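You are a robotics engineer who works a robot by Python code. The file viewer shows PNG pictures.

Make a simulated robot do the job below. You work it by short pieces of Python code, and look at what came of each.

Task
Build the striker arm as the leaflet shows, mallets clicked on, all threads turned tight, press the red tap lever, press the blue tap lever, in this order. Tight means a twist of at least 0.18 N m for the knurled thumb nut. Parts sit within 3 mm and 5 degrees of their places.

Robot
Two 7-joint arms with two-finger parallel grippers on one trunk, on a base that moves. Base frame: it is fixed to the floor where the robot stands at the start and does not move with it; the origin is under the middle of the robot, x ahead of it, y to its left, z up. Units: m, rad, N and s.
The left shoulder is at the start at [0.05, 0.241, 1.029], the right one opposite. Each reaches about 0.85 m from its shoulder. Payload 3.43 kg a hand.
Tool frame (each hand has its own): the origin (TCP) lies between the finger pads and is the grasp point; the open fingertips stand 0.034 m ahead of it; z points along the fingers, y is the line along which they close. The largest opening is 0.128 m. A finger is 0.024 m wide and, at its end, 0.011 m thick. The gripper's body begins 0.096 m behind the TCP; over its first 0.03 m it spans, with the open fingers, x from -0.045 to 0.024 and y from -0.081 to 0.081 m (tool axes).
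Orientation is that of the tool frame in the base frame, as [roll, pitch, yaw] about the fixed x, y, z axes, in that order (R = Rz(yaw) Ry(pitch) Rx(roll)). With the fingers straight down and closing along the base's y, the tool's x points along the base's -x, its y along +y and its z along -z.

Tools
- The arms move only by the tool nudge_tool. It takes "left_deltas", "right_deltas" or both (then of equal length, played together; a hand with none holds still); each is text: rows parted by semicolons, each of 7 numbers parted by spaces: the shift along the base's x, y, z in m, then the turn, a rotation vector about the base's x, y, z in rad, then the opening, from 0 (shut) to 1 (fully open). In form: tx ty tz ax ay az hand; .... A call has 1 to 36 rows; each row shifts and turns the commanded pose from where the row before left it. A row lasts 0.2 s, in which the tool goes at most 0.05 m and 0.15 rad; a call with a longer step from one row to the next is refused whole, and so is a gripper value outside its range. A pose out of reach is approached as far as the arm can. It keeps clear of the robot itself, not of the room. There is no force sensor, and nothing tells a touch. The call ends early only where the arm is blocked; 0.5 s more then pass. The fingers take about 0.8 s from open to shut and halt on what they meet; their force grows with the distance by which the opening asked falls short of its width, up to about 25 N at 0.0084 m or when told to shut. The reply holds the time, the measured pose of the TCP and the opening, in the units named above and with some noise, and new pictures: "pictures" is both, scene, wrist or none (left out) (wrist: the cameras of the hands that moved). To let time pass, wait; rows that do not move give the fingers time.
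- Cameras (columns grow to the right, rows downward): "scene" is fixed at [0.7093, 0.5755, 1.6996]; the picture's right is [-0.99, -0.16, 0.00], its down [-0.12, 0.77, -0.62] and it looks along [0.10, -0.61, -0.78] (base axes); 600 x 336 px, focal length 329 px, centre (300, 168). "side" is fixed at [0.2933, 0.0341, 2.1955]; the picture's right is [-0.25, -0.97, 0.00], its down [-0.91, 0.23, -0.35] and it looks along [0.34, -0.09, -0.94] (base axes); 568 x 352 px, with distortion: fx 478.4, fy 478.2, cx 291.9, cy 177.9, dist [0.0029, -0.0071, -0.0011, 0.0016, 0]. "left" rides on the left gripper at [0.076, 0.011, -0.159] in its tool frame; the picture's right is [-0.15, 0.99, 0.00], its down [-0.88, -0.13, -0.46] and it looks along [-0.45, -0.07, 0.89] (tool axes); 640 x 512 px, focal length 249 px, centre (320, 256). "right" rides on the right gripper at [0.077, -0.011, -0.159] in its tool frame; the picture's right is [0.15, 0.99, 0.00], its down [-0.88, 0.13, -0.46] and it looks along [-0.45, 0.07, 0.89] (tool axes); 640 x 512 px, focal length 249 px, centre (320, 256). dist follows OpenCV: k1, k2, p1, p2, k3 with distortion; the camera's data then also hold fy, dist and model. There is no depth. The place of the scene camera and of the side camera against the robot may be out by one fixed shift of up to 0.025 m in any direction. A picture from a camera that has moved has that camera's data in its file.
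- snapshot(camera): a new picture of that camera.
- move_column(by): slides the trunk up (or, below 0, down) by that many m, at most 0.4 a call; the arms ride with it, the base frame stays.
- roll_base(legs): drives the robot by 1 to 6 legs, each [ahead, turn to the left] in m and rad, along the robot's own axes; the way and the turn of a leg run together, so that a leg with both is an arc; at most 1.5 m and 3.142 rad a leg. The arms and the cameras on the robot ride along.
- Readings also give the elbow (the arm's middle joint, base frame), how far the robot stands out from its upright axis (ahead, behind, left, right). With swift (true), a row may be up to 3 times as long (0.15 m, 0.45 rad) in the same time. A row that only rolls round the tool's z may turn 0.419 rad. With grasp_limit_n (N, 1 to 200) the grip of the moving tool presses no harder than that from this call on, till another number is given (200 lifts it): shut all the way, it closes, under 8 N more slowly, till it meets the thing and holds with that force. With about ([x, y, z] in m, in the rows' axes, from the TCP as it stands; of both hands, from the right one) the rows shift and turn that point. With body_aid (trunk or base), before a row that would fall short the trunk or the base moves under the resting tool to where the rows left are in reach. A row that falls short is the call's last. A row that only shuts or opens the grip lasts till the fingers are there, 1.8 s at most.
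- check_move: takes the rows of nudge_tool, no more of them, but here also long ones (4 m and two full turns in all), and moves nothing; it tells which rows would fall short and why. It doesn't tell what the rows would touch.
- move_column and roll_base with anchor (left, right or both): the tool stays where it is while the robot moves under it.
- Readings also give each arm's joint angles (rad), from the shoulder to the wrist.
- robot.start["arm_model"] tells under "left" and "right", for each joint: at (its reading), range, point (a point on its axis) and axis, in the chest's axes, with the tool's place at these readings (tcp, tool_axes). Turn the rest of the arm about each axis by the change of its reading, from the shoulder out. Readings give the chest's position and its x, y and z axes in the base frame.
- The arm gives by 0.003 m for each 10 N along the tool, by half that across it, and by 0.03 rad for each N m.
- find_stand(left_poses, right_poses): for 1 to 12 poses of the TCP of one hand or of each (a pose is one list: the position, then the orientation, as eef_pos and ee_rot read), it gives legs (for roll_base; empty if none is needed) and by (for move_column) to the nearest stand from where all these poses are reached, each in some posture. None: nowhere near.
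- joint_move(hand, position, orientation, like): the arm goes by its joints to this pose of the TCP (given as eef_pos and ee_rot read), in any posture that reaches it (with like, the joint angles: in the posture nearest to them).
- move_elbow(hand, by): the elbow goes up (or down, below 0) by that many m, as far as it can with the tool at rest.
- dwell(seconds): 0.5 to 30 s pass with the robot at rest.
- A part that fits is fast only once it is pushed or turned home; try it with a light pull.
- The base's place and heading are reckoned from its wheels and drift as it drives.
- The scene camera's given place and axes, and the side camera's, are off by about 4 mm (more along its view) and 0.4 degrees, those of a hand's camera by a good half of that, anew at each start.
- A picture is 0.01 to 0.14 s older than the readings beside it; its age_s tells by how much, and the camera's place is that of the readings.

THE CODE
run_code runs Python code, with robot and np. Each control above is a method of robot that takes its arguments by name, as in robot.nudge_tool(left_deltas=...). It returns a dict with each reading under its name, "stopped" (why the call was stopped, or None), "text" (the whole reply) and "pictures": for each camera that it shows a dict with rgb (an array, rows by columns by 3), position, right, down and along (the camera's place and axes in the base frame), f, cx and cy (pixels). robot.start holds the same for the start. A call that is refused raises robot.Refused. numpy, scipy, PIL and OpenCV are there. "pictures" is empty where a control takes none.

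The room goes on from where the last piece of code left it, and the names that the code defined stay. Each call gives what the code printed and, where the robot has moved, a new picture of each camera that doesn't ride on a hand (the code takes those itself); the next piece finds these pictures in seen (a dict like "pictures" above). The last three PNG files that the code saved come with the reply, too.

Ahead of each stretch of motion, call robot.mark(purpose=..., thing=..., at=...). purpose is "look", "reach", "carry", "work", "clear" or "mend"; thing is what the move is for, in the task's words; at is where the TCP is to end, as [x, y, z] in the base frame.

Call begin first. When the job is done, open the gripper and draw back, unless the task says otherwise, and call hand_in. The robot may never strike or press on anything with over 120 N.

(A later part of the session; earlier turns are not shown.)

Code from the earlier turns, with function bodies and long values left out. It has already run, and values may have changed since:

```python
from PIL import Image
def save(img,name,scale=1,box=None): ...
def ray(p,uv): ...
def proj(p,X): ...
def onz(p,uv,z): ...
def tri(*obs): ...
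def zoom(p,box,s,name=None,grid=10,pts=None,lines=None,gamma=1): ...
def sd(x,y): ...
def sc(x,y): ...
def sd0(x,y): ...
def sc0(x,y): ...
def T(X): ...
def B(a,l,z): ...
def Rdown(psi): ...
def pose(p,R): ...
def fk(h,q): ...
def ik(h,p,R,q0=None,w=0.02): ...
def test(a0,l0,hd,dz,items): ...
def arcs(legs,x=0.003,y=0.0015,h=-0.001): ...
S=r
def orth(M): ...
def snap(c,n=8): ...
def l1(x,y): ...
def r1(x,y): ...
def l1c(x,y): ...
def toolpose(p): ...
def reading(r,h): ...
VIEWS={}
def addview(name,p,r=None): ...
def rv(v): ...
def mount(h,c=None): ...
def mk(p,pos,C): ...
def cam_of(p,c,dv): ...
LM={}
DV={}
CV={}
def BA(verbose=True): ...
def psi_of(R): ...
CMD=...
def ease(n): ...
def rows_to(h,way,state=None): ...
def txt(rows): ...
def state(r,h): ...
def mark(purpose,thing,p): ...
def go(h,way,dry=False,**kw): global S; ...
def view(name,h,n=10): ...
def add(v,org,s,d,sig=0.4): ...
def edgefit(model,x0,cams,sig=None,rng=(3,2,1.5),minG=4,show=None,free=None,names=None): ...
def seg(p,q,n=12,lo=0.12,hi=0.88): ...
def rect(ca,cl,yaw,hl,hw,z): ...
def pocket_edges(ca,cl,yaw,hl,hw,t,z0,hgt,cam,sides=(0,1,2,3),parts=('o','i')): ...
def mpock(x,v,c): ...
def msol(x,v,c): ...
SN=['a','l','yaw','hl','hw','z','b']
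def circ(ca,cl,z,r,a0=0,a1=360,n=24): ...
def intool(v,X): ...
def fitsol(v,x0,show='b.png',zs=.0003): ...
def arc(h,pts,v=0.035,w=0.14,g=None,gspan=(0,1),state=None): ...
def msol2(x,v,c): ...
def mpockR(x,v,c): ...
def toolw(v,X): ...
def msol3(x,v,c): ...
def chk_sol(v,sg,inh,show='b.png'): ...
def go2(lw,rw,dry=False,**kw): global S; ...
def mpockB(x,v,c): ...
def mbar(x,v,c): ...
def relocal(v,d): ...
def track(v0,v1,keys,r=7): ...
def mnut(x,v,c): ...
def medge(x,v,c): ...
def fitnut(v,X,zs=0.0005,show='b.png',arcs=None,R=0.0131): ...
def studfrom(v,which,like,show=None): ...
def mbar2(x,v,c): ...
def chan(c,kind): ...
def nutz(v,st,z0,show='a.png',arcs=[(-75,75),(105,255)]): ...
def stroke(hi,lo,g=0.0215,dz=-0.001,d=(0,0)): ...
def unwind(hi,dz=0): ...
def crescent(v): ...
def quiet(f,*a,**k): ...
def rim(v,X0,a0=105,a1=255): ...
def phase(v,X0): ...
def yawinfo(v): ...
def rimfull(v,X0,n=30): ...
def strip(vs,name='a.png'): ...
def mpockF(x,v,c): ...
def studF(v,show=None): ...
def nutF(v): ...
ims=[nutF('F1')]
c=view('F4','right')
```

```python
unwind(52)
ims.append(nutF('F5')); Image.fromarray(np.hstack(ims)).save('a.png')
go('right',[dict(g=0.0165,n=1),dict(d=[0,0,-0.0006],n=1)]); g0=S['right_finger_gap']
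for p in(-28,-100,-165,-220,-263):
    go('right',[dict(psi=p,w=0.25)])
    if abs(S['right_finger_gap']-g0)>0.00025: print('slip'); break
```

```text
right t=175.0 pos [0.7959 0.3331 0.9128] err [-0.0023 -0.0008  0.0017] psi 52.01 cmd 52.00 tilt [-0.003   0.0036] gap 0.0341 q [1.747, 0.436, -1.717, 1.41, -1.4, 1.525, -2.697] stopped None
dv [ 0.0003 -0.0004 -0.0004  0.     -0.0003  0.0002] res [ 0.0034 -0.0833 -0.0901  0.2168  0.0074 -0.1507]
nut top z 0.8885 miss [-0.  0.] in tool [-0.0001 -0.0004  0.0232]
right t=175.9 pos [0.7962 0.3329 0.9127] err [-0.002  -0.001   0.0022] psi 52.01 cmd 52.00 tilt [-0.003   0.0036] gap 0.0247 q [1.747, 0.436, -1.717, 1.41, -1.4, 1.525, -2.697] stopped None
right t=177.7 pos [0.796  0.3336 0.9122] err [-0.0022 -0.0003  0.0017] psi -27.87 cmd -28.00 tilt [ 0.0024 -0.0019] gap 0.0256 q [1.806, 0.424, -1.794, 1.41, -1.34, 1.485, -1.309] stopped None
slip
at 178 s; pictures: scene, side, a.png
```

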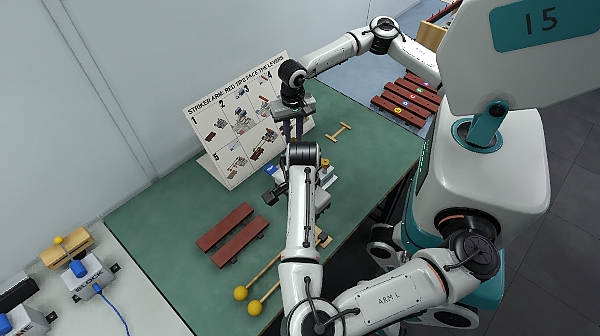

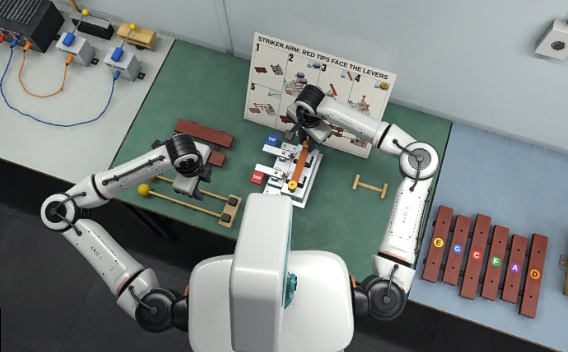

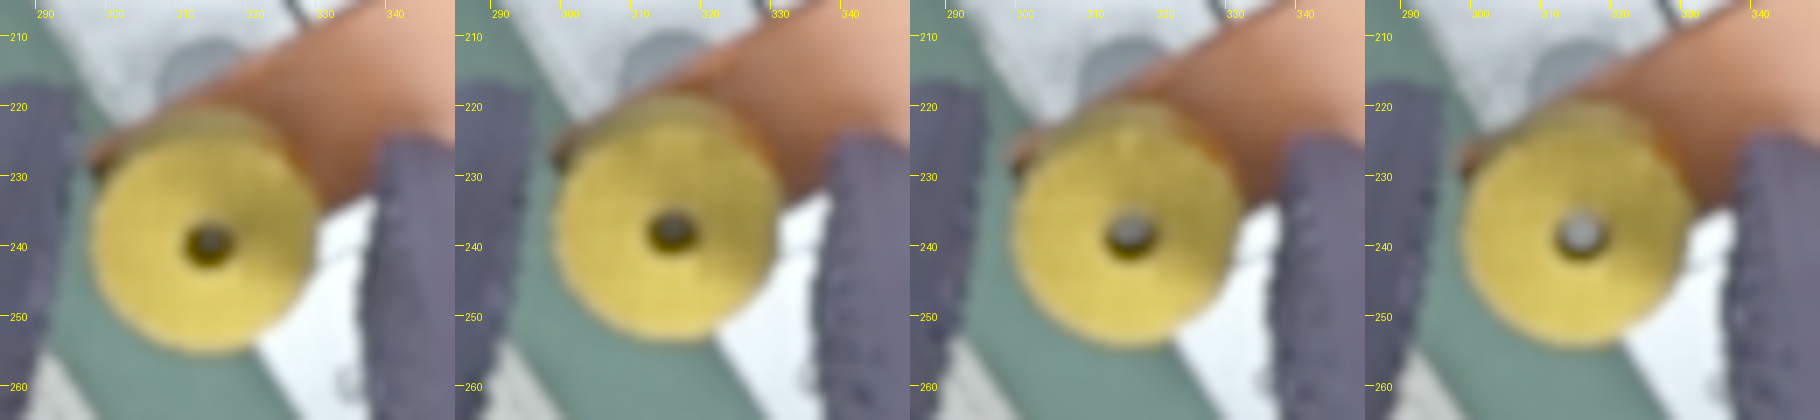

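```python
for p in(-53,-68,-80):
    go('right',[dict(psi=p,w=0.14)])
```

```text
right t=179.0 pos [0.7961 0.3337 0.9122] err [-0.0021 -0.0002  0.0017] psi -52.51 cmd -53.00 tilt [-0.0005 -0.0004] gap 0.0248 q [1.815, 0.419, -1.824, 1.41, -1.326, 1.463, -0.881] stopped None
right t=179.8 pos [0.7964 0.3336 0.9122] err [-0.0018 -0.0003  0.0017] psi -68.04 cmd -68.00 tilt [ 0.0017 -0.0026] gap 0.025 q [1.822, 0.417, -1.834, 1.408, -1.318, 1.457, -0.614] stopped None
right t=180.5 pos [0.7963 0.3336 0.9122] err [-0.0019 -0.0003  0.0017] psi -79.73 cmd -80.00 tilt [-0.0024 -0.0014] gap 0.0243 q [1.845, 0.412, -1.869, 1.407, -1.292, 1.436, -0.417] stopped None
at 180 s; pictures: scene, side
```

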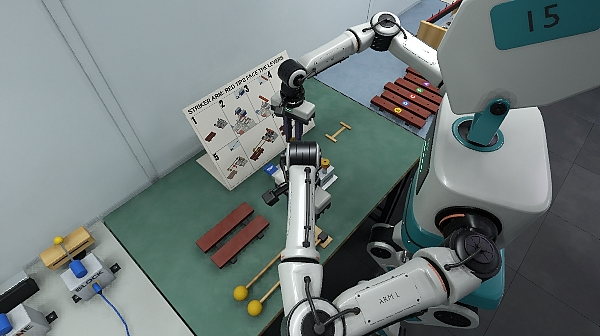

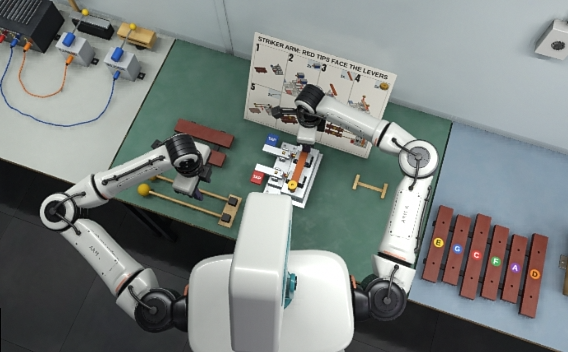

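```python
c=view('L8','left'); zoom(c,(0,0,640,400),2,'a.png',grid=40,pts=proj(c,[LM[k] for k in('hub1','hub2','red','blue','pegR','ball1','ball2')]))
zoom(c,(250,200,400,320),8,'b.png')
zoom(CV['R3'],(0,150,80,290),8,'c.png',gamma=0.6)
```

```text
L8 cam-derived tool [0.5529 0.5598 0.9612] psi -89.77
at 180 s; pictures: a.png, b.png, c.png
```

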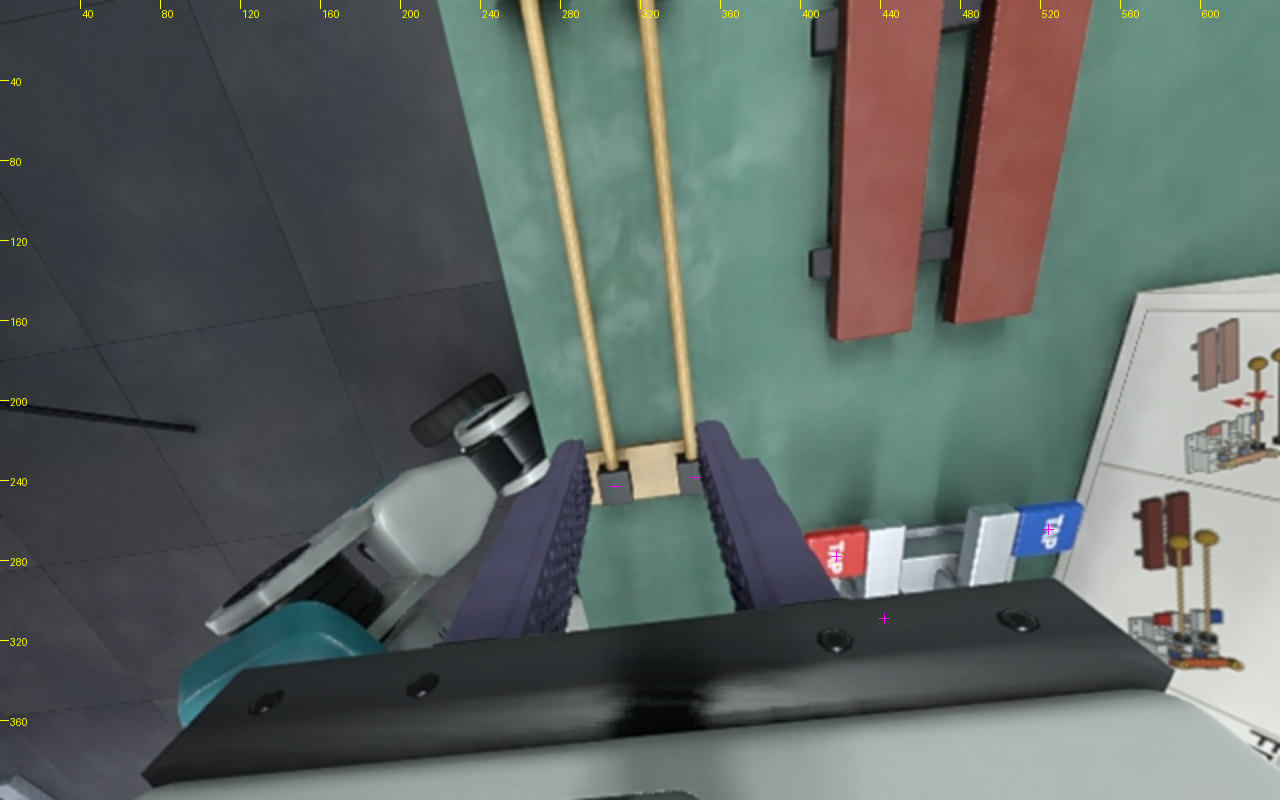

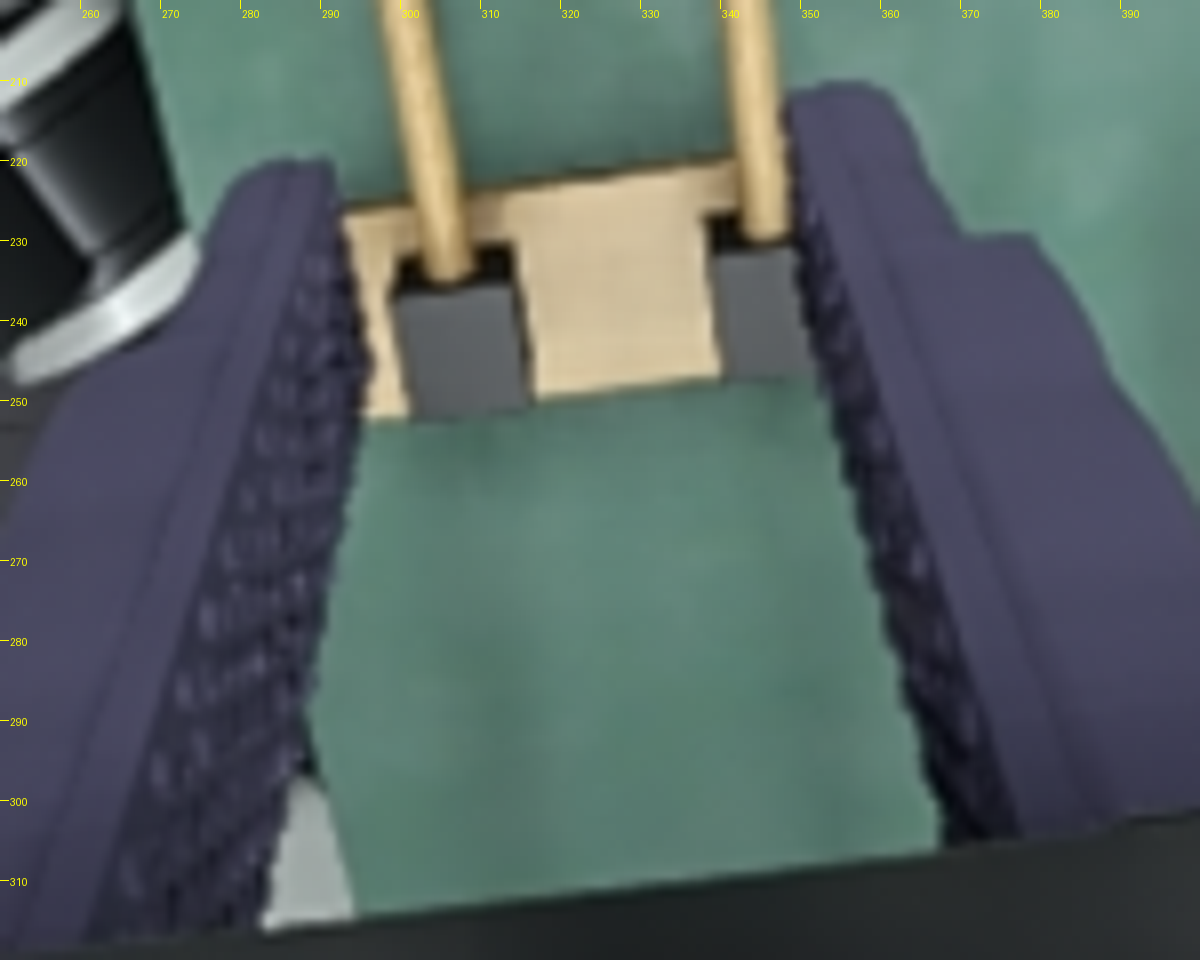

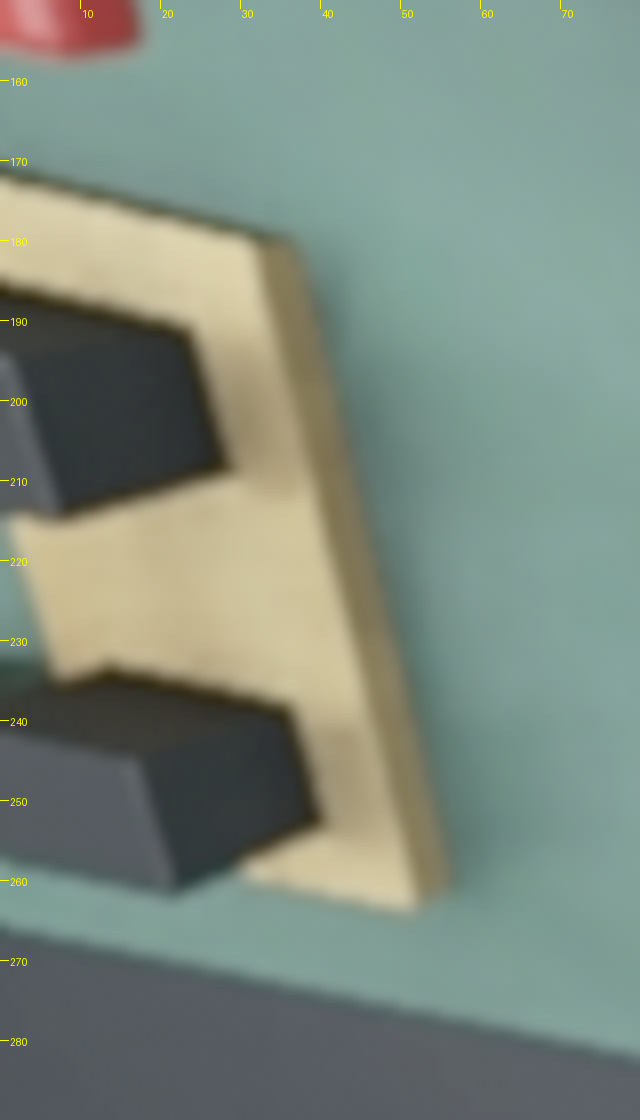

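```python
add('L8',(250,200),8,dict(hub2=(463,352)),0.4)
add('L8',(0,0),2,dict(red=(838,556),blue=(1049,529)),0.6)
r3=lambda x,y:(x/8,150+y/8); l2=lambda x,y:(270+x/7,140+y/7); l8=lambda x,y:(250+x/8,200+y/8)
print('hub2 rear top, near-side',tri((CV['R3'],r3(178,896)),(CV['L2'],l2(1078,786)),(CV['L8'],l8(409,421))))
print('hub2 rear top, far-side',tri((CV['R3'],r3(135,758)),(CV['L2'],l2(950,840)),(CV['L8'],l8(534,408))))
print('hub2 rear bottom, near',tri((CV['R3'],r3(325,825)),(CV['L2'],l2(1035,727))))
print('hub2 rear bottom, far',tri((CV['R3'],r3(292,705)),(CV['L2'],l2(915,783))))
print('hub2 front top',tri((CV['L2'],l2(1133,899)),(CV['L8'],l8(391,296))),tri((CV['L2'],l2(1002,958)),(CV['L8'],l8(520,281))))
a=zoom(CV['L5'],(270,85,350,165),8); b=zoom(CV['R7'],(210,90,290,170),8); c_=zoom(CV['R3'],(10,50,100,140),7); d=zoom(CV['L2'],(185,240,265,320),8)
im=Image.new('RGB',(1280,1280)); im.paste(a,(0,0)); im.paste(b,(640,0)); im.paste(c_,(0,640)); im.paste(d,(640,640)); im.save('a.png')
```

```text
hub2 rear top, near-side (array([0.5155, 0.4845, 0.8065]), [0.0006, 0.0008, 0.0009])
hub2 rear top, far-side (array([0.5365, 0.4841, 0.8067]), [0.0008, 0.0007, 0.0004])
hub2 rear bottom, near (array([0.5149, 0.4861, 0.7841]), [0.0001, 0.0001])
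hub2 rear bottom, far (array([0.5353, 0.4855, 0.7852]), [0.0004, 0.0004])
hub2 front top (array([0.5152, 0.5076, 0.8068]), [0.0005, 0.0005]) (array([0.5368, 0.5077, 0.8076]), [0.0008, 0.0008])
at 180 s; pictures: a.png
```

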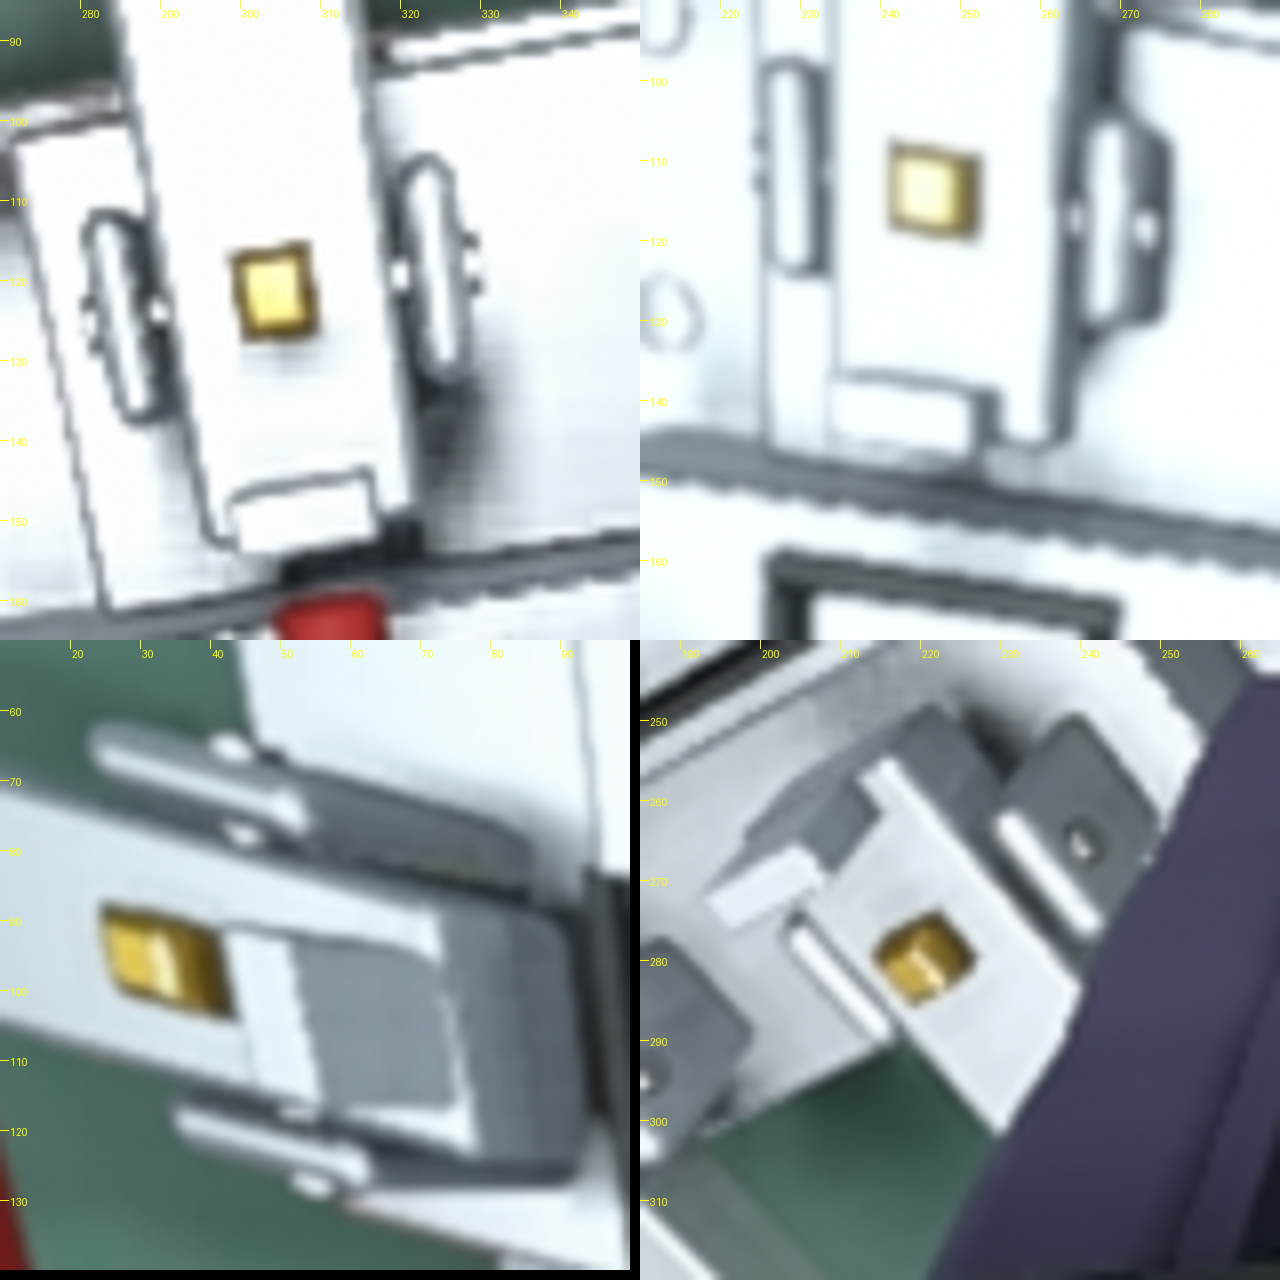

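```python
f5=lambda x,y:(CV['L5'],(270+x/8,85+y/8)); f7=lambda x,y:(CV['R7'],(210+(x-640)/8,90+y/8)); f3=lambda x,y:(CV['R3'],(10+x/7,50+(y-640)/7)); f2=lambda x,y:(CV['L2'],(185+(x-640)/8,240+(y-640)/8))
print('cheek',tri(f5(123,316),f7(790,165),f3(272,1143),f2(1050,873)))
print('lever top corner',tri(f5(213,545),f3(475,1147),f2(888,760)))
print('upright top',tri(f5(303,515),f7(903,415),f3(272,1013),f2(765,885)))
print('peg top',tri(f5(273,292),f7(925,190),f3(140,945),f2(910,970)))
print('axle',tri(f5(88,325),f3(310,1187),f2(1080,845)))
BA(False)
for k in('hub1','hub2','red','blue','pegR','pegB','ball1','ball2'): print(k,LM[k])
print(DV['L8'],VIEWS['L8']['tt']+DV['L8'][:3]-VIEWS['L8']['cmd']['p'])
c=CV['L8']
for nm,p,q in(('shaft2',(530,2),(611,460)),('shaft1',(650,2),(690,450))):
    a=onz(c,np.array(p)/2,0.799);b=onz(c,np.array(q)/2,0.799); print(nm,a,b,np.degrees(np.arctan2(a[1]-b[1],a[0]-b[0])))
```

```text
cheek (array([0.6786, 0.3967, 0.8415]), [0.0001, 0.0003, 0.0004, 0.0002])
lever top corner (array([0.6839, 0.3752, 0.844 ]), [0.0001, 0.0003, 0.0004])
upright top (array([0.6943, 0.3776, 0.8601]), [0.0001, 0.0003, 0.0004, 0.0001])
peg top (array([0.6944, 0.3964, 0.851 ]), [0.0003, 0.0003, 0.0004, 0.0003])
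axle (array([0.6746, 0.3961, 0.8391]), [0.0004, 0.0005, 0.0003])
cal [-0.0008  0.002   0.0038 -0.0026  0.0006 -0.0035] [0.0003 0.0006 0.001  0.0018 0.0014 0.0013] 
    [ 0.0015 -0.0005 -0.001  -0.0013  0.0046  0.0036] [0.0003 0.0005 0.001  0.0014 0.0013 0.0013] 
shift [ 0.0051 -0.0052 -0.0132  0.0016] finger [ 0.0006 -0.0001 -0.0007] cost 72.49733671371149 293
hub1 [0.5802 0.4966 0.8075]
hub2 [0.5258 0.4962 0.8068]
red [0.6627 0.4459 0.8457]
blue [0.7943 0.4461 0.843 ]
pegR [0.6943 0.3965 0.8516]
pegB [0.7623 0.3967 0.8504]
ball1 [0.5792 0.7663 0.8031]
ball2 [0.5253 0.7664 0.8001]
[-0.0003  0.     -0.      0.     -0.     -0.0002] [ 0.0027 -0.0003  0.0001]
shaft2 [0.5252 0.7454 0.799 ] [0.525  0.5135 0.799 ] 89.94284225036286
shaft1 [0.5811 0.7375 0.799 ] [0.5788 0.5132 0.799 ] 89.39841143468475
at 180 s; pictures: none, as the robot has not moved
```

```python
mark('clear','second thumb nut',[0.68,0.13,0.98])
go('right',[dict(g=0.04,n=1),dict(d=[0,0,0.03],n=2)])
c=view('R38','right'); zoom(c,(170,60,420,300),5,'b.png')
mark('reach','mallet',[0.5802,0.4964,0.822])
go2(arc('left',[(0.568,0.515,0.91,-90),(0.578,0.4966,0.865,-90.2)],v=0.02,g=0.038,gspan=(0,0.4)),arc('right',[(0.76,0.26,0.965,-52),(0.68,0.13,0.98,5)]))
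c=view('L9','left'); zoom(c,(220,0,420,330),4,'a.png')
```

```text
right t=182.0 pos [0.7963 0.3355 0.9421] err [-0.0019  0.0016  0.0016] psi -80.24 cmd -80.00 tilt [-0.0004 -0.0011] gap 0.0402 q [1.888, 0.408, -1.84, 1.391, -1.26, 1.492, -0.415] stopped None
R38 cam-derived tool [0.7959 0.3345 0.9426] psi -80.36
left t=184.9 pos [0.5806 0.4968 0.862 ] err [ 0.0026  0.0002 -0.003 ] psi -90.27 cmd -90.20 tilt [ 0.0004 -0.001 ] gap 0.0381 q [1.51, 0.625, -1.55, 2.014, 1.52, -1.58, -0.579] stopped None
right t=184.9 pos [0.6779 0.1295 0.9813] err [-0.0021 -0.0005  0.0013] psi 4.84 cmd 5.00 tilt [0.0014 0.0067] gap 0.0402 q [2.012, 1.155, -1.676, 2.231, -1.246, 1.693, -1.747] stopped None
L9 cam-derived tool [0.5797 0.4978 0.8638] psi -90.28
at 185 s; pictures: scene, side, b.png, a.png
```

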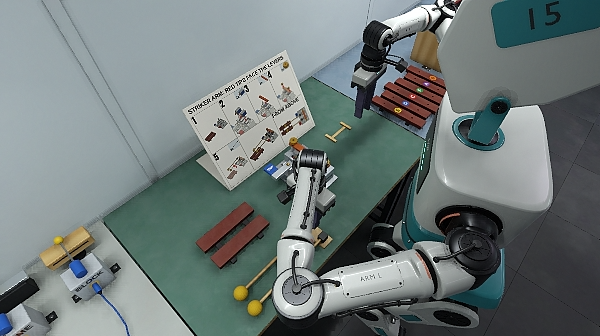

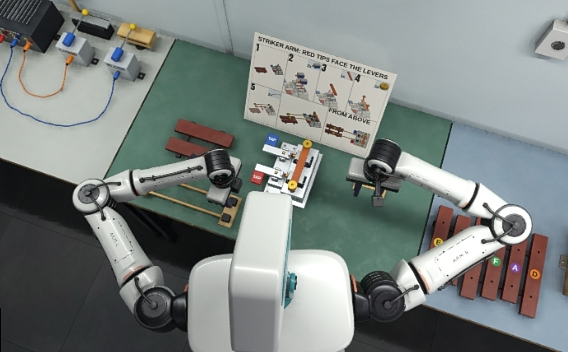

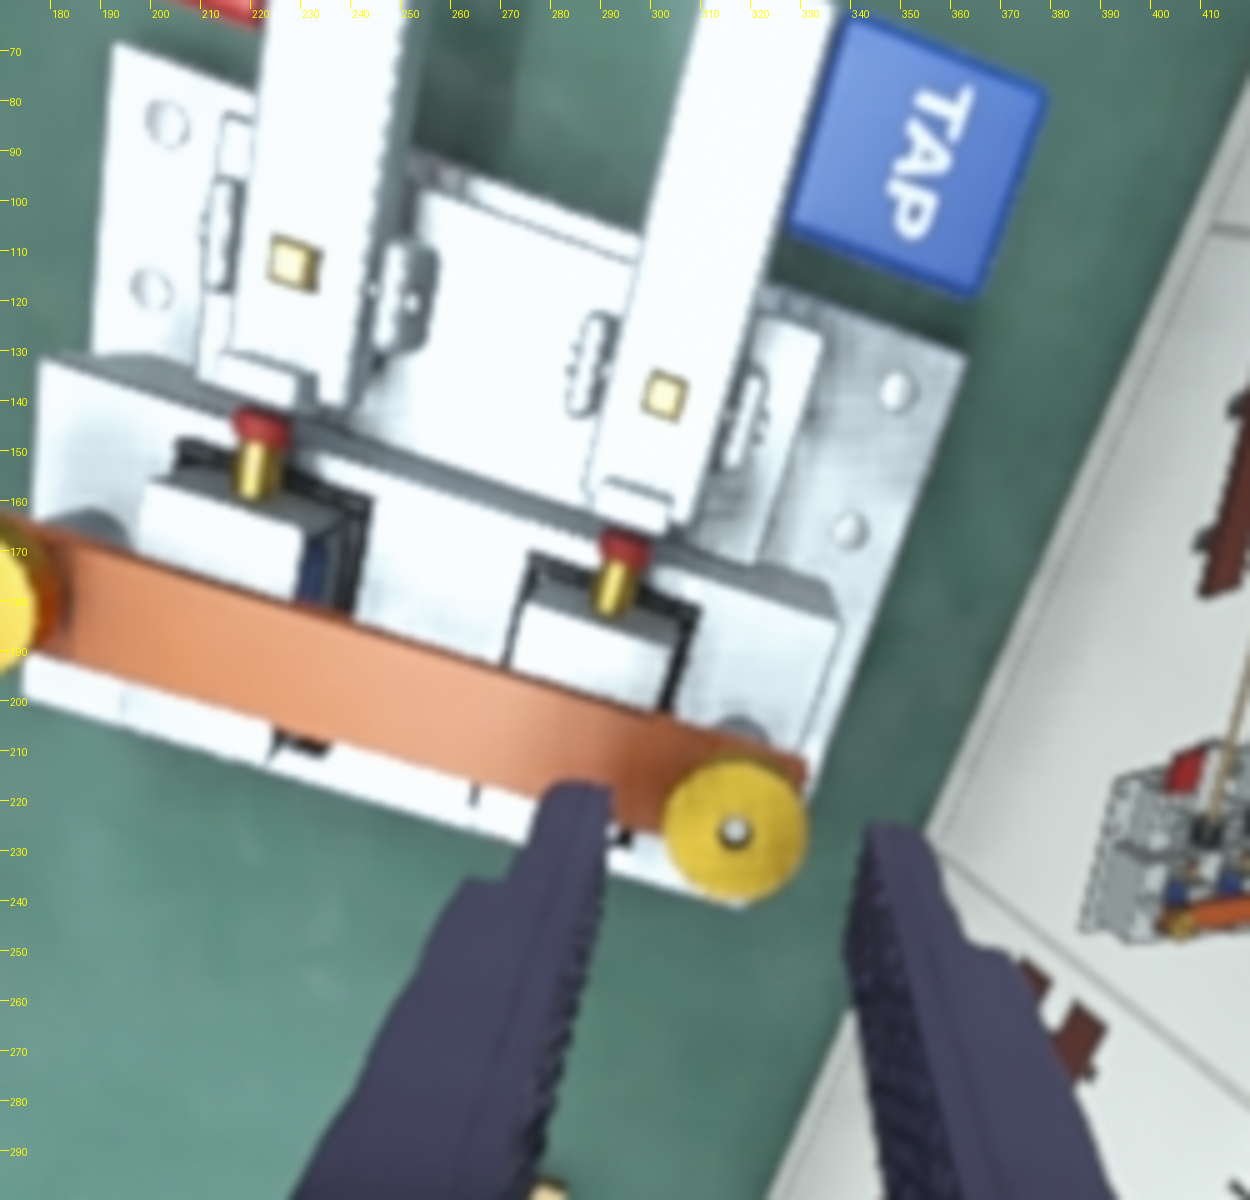

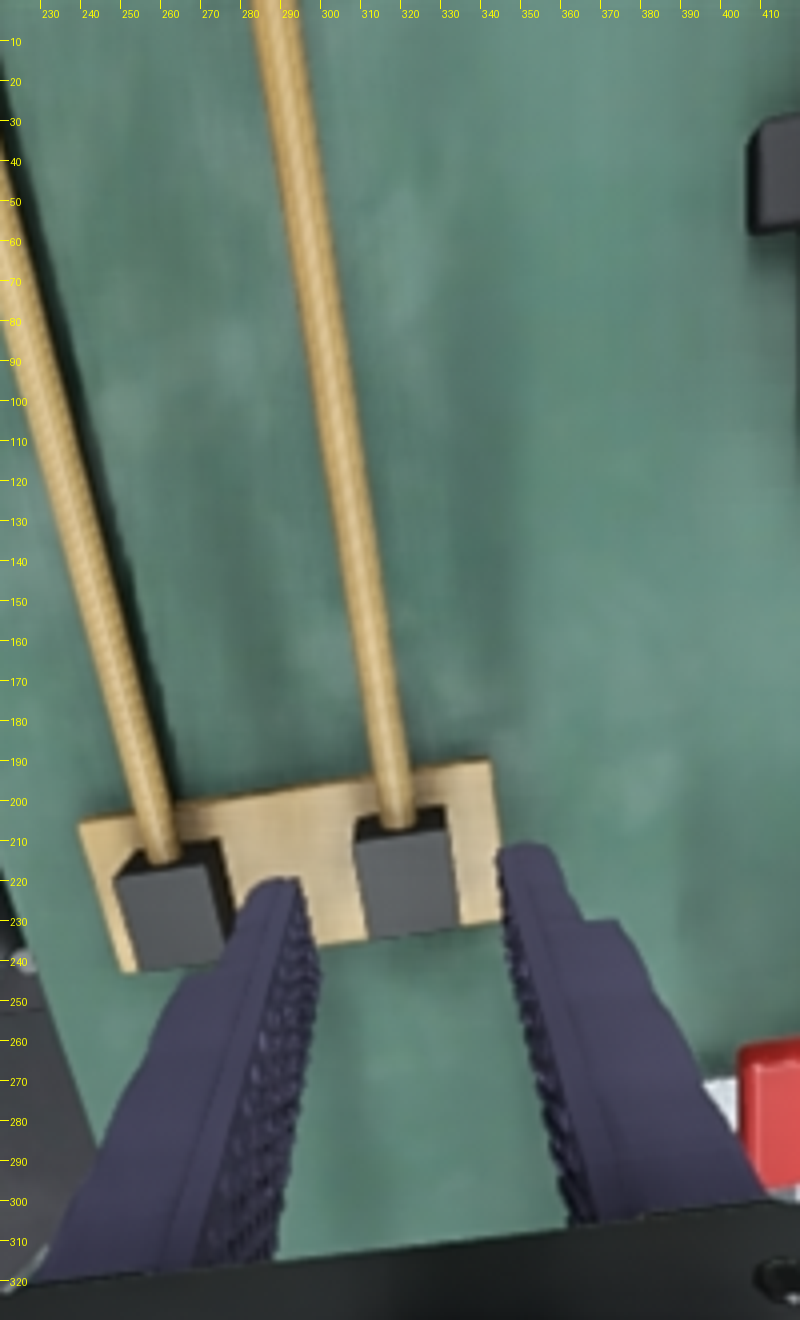

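```python
def mhub(x,v,c):
    a,l,yaw,hl,hw,z,b=x; s,c0=rect(a,l,yaw,hl,hw,z); out=[]
    out+=[(seg(*s[0][:2],n=4,lo=.07,hi=.25),c0,1,'g',0),(seg(*s[0][:2],n=4,lo=.75,hi=.93),c0,1,'g',0)]
    for i in HS.get(v,(1,2,3)): out.append((seg(*s[i][:2],n=10),c0,0,'ye' if i!=2 else 'ng',0))
    return out
HS={}
def shaftdir(v,X,z,pitch=False):
    c=CV[v]; im=chan(c,'rb'); pts=[]; ws=[]
    for dl in np.arange(0.03,0.17,0.01):
        q=proj(c,[X[0],X[1]+dl,z])
        if q[1]<4: break
        row=int(q[1]); u=np.arange(int(q[0])-14,int(q[0])+15); w=np.clip((im[row,u]-25)/25,0,1)
        pts.append(onz(c,((w*(u+.5)).sum()/w.sum(),row+.5),z)); ws.append(w.sum())
    pts=np.array(pts); k=np.polyfit(pts[:,1]-X[1],pts[:,0],1); return 90-np.degrees(np.arctan(k[0])),k[1]
xh=edgefit(mhub,[0.5802,0.4966,np.pi/2,0.0118,0.0107,0.807,0],{'L9':CV['L9']},sig=[.01,.01,.01,.001,.001,.0003,.01],names=SN,minG=3,show='a.png')
yaw,ac=shaftdir('L9',xh,0.799); print(yaw,ac)
e=VIEWS['L9']['tt']-CMD['left']['p']; print(e)
go('left',[dict(p=np.array([xh[0],xh[1],0.822])-e*[1,1,0.7],psi=yaw-180+0.05,g=0.034,v=0.02)])
c=view('L10','left'); zoom(c,(270,170,370,280),9,'b.png')
xh=edgefit(mhub,xh,{'L10':c},sig=[.01,.01,.01,.001,.001,.0003,.01],names=SN,minG=3,show='c.png'); print(intool('L10',[xh[0],xh[1],xh[5]]))
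```

```text
n 38 rms px 0.10 med 0.08
  a=0.5804(0.0001) l=0.4955(0.0001) yaw=1.5709(0.0063) hl=0.0118(0.0001) hw=0.0106(0.0001) z=0.8070(0.0003) b=0.0000(0.0100)
90.03790848320331 0.5804710107630844
[ 0.0021  0.0007 -0.0021]
left t=186.1 pos [0.5796 0.4939 0.8223] err [ 0.0013 -0.0009 -0.0012] psi -89.64 cmd -89.91 tilt [0.0006 0.002 ] gap 0.0336 q [1.435, 0.613, -1.6, 2.0, 1.422, -1.52, -0.567] stopped None
L10 cam-derived tool [0.5799 0.4943 0.8247] psi -89.72
n 38 rms px 0.12 med 0.08
  a=0.5802(0.0001) l=0.4955(0.0001) yaw=1.5744(0.0057) hl=0.0118(0.0001) hw=0.0107(0.0001) z=0.8070(0.0003) b=0.0000(0.0100)
[0.0013 0.0005 0.0165]
at 186 s; pictures: scene, side, a.png, b.png, c.png
```

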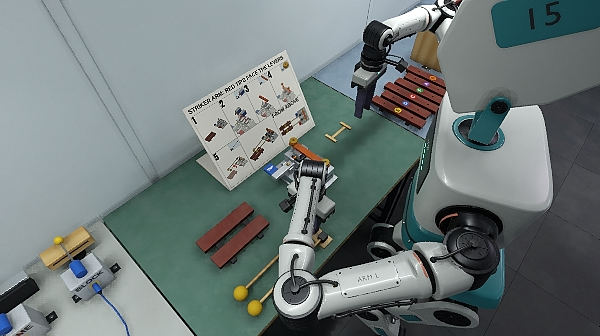

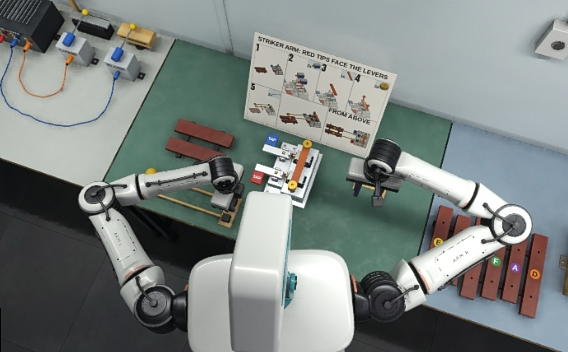

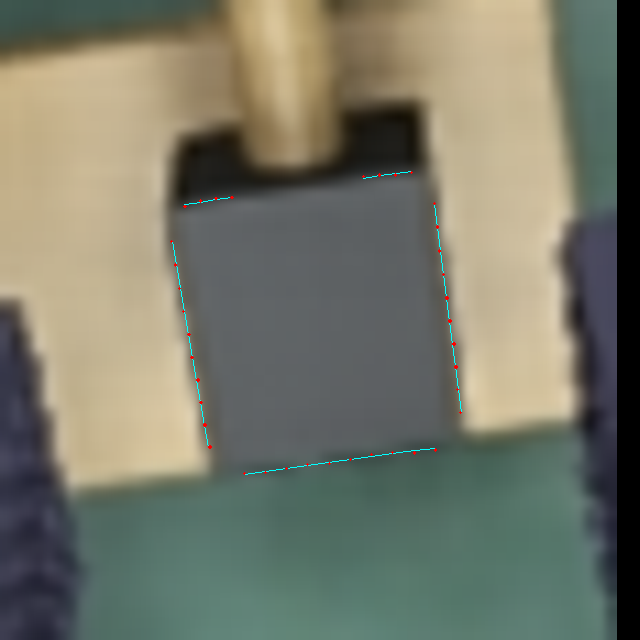

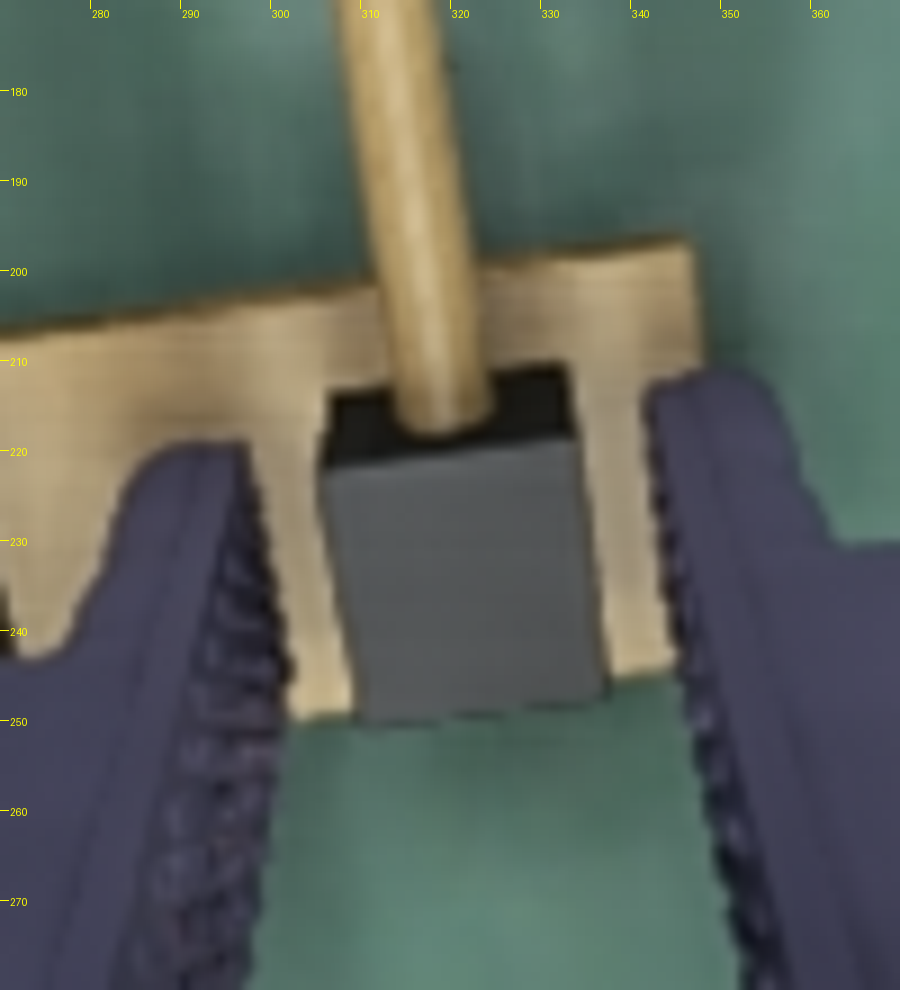

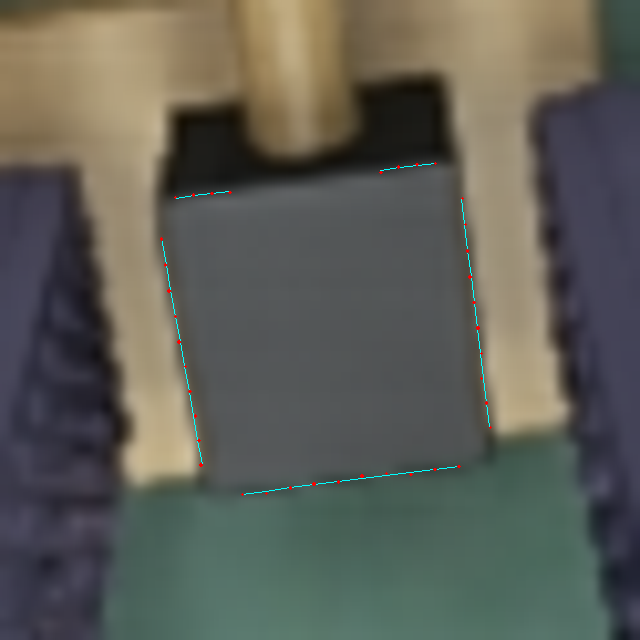

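```python
go('left',[dict(g=0.0138,n=1)])
c0=view('L11','left'); HS['L11']=(2,)
xh=edgefit(mhub,[xh[0]-0.0005,*xh[1:]],{'L11':c0},sig=[.0001,.01,.01,.0001,.0001,.0002,.01],names=SN,minG=3); inH=intool('L11',[xh[0],xh[1],xh[5]]); print(inH)
def shaftw(v):
    im=chan(CV[v],'rb'); out=[]
    for row in(10,60,110,160):
        u=np.arange(265,335); b=im[row,u]; w=np.clip((b-20)/30,0,1); out.append((round(float((w*(u+.5)).sum()/w.sum()),2),round(float(w.sum()),2)))
    return out
print(shaftw('L11'))
mark('carry','mallet',[0.7623,0.3953,0.882])
go('left',[dict(d=[0.003,-0.002,0.05],v=0.02)])
c=view('L12','left'); print(shaftw('L12'))
Image.fromarray(np.hstack([np.array(zoom(k,(270,0,370,280),4.5)) for k in(c0,c)])).save('a.png')
SC2=snap('scene',6); zoom(SC2,(200,200,340,330),8,'b.png')
```

```text
left t=186.9 pos [0.5797 0.494  0.8223] err [ 0.0014 -0.0009 -0.0012] psi -89.64 cmd -89.91 tilt [0.0006 0.002 ] gap 0.0216 q [1.435, 0.613, -1.6, 2.0, 1.422, -1.52, -0.567] stopped None
L11 cam-derived tool [0.5799 0.4943 0.8247] psi -89.73
n 18 rms px 0.10 med 0.09
  a=0.5797(0.0001) l=0.4954(0.0001) yaw=1.5737(0.0069) hl=0.0118(0.0001) hw=0.0107(0.0001) z=0.8070(0.0002) b=0.0000(0.0100)
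[ 0.0013 -0.0001  0.0165]
[(288.22, 14.17), (295.62, 13.1), (303.1, 12.0), (310.55, 11.1)]
left t=188.2 pos [0.5836 0.4933 0.8732] err [ 0.0023  0.0005 -0.0003] psi -89.64 cmd -89.91 tilt [0.0006 0.    ] gap 0.0216 q [1.513, 0.607, -1.524, 2.004, 1.536, -1.604, -0.567] stopped None
L12 cam-derived tool [0.5824 0.4939 0.8737] psi -89.73
[(288.34, 14.47), (295.76, 13.37), (303.17, 12.27), (310.57, 11.27)]
at 188 s; pictures: scene, side, a.png, b.png
```

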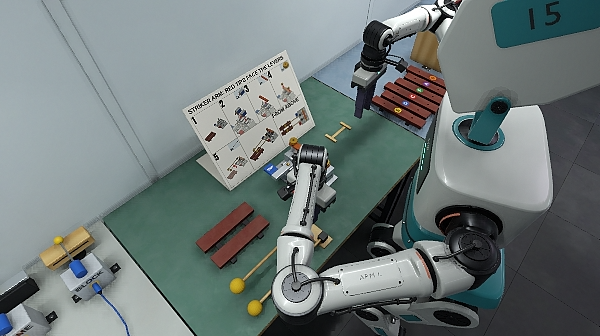

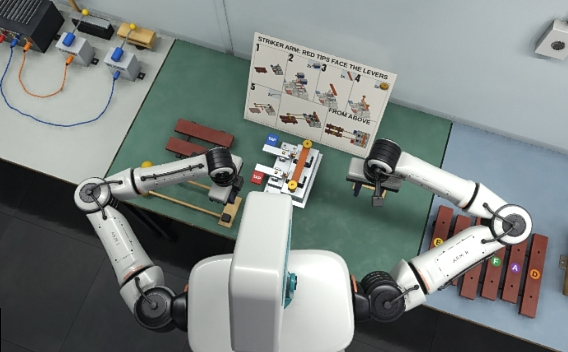

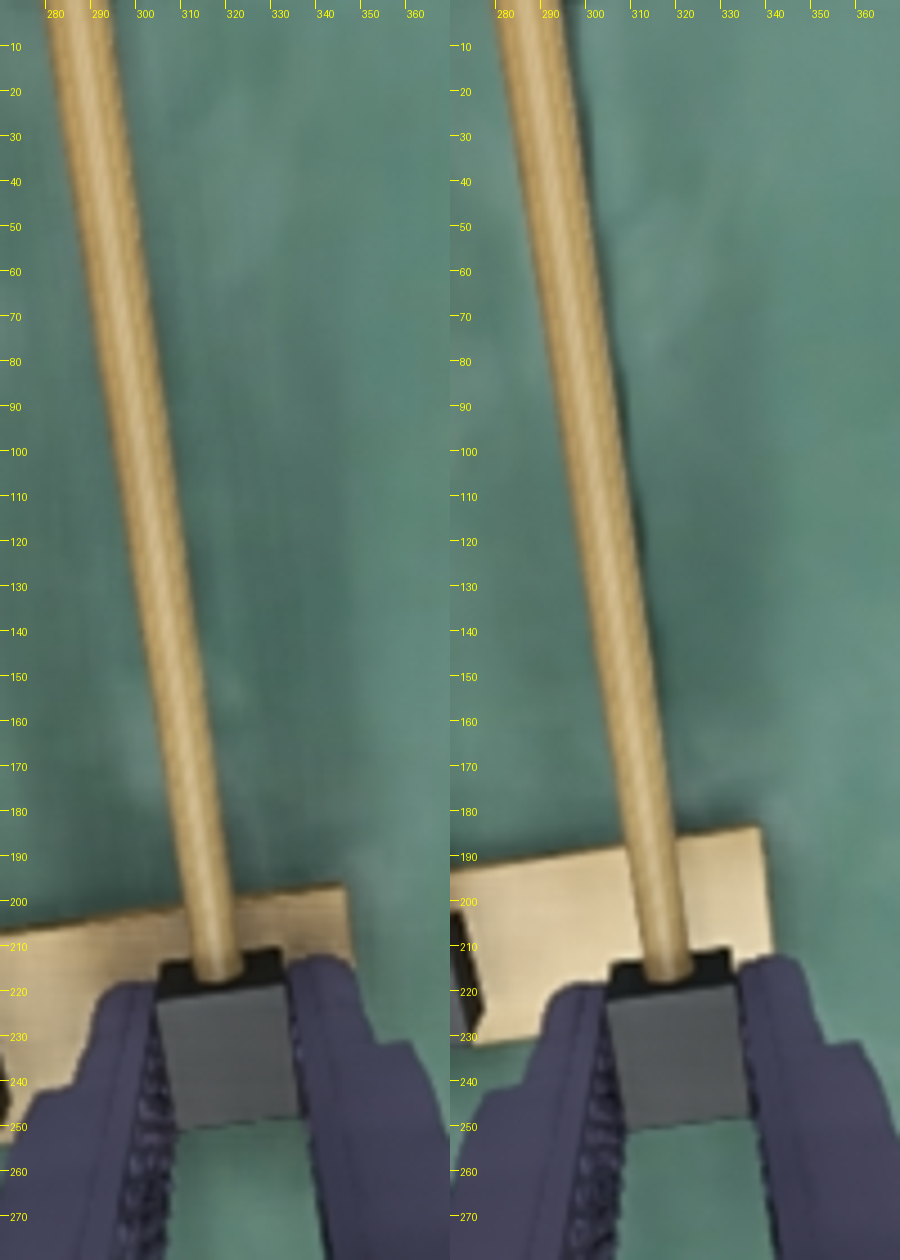

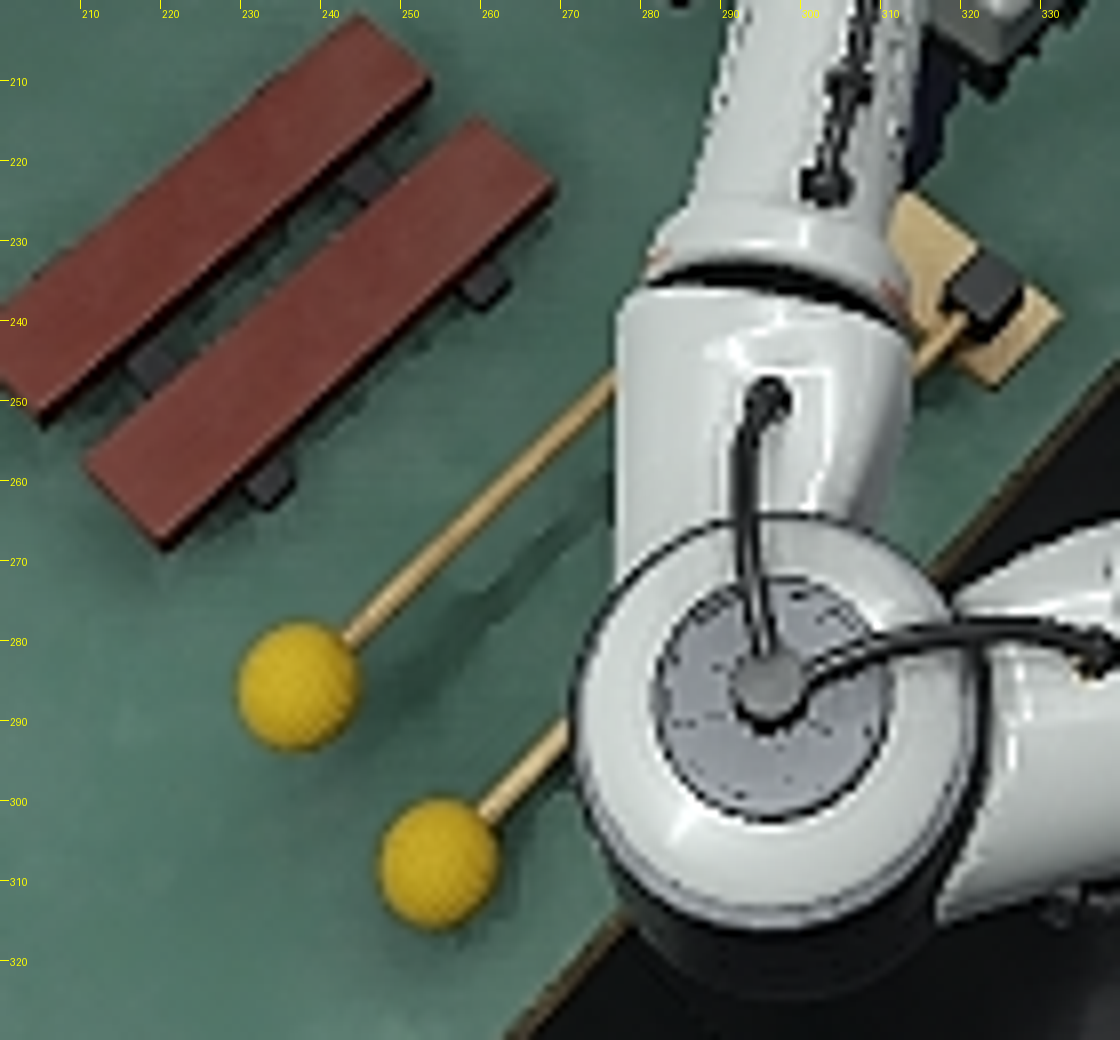

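```python
go('left',arc('left',[(0.625,0.472,0.908,-90),(0.735,0.412,0.915,-90.1),(0.7605,0.3950,0.902,-90.15)],v=0.03))
c=view('L13','left'); print(shaftw('L13'))
zoom(c,(170,110,420,330),5.2,'a.png',pts=proj(c,[LM[k] for k in('pegR','pegB','red','blue','plate_c1')]))
```

```text
left t=190.4 pos [0.7615 0.3926 0.9008] err [ 0.001  -0.0024 -0.0012] psi -90.27 cmd -90.15 tilt [-0.0016  0.003 ] gap 0.0216 q [1.58, -0.052, -1.503, 1.037, 1.543, -1.637, -0.883] stopped None
L13 cam-derived tool [0.7618 0.3948 0.9027] psi -90.36
[(288.07, 14.47), (295.54, 13.07), (303.07, 11.93), (310.85, 10.83)]
at 190 s; pictures: scene, side, a.png
```

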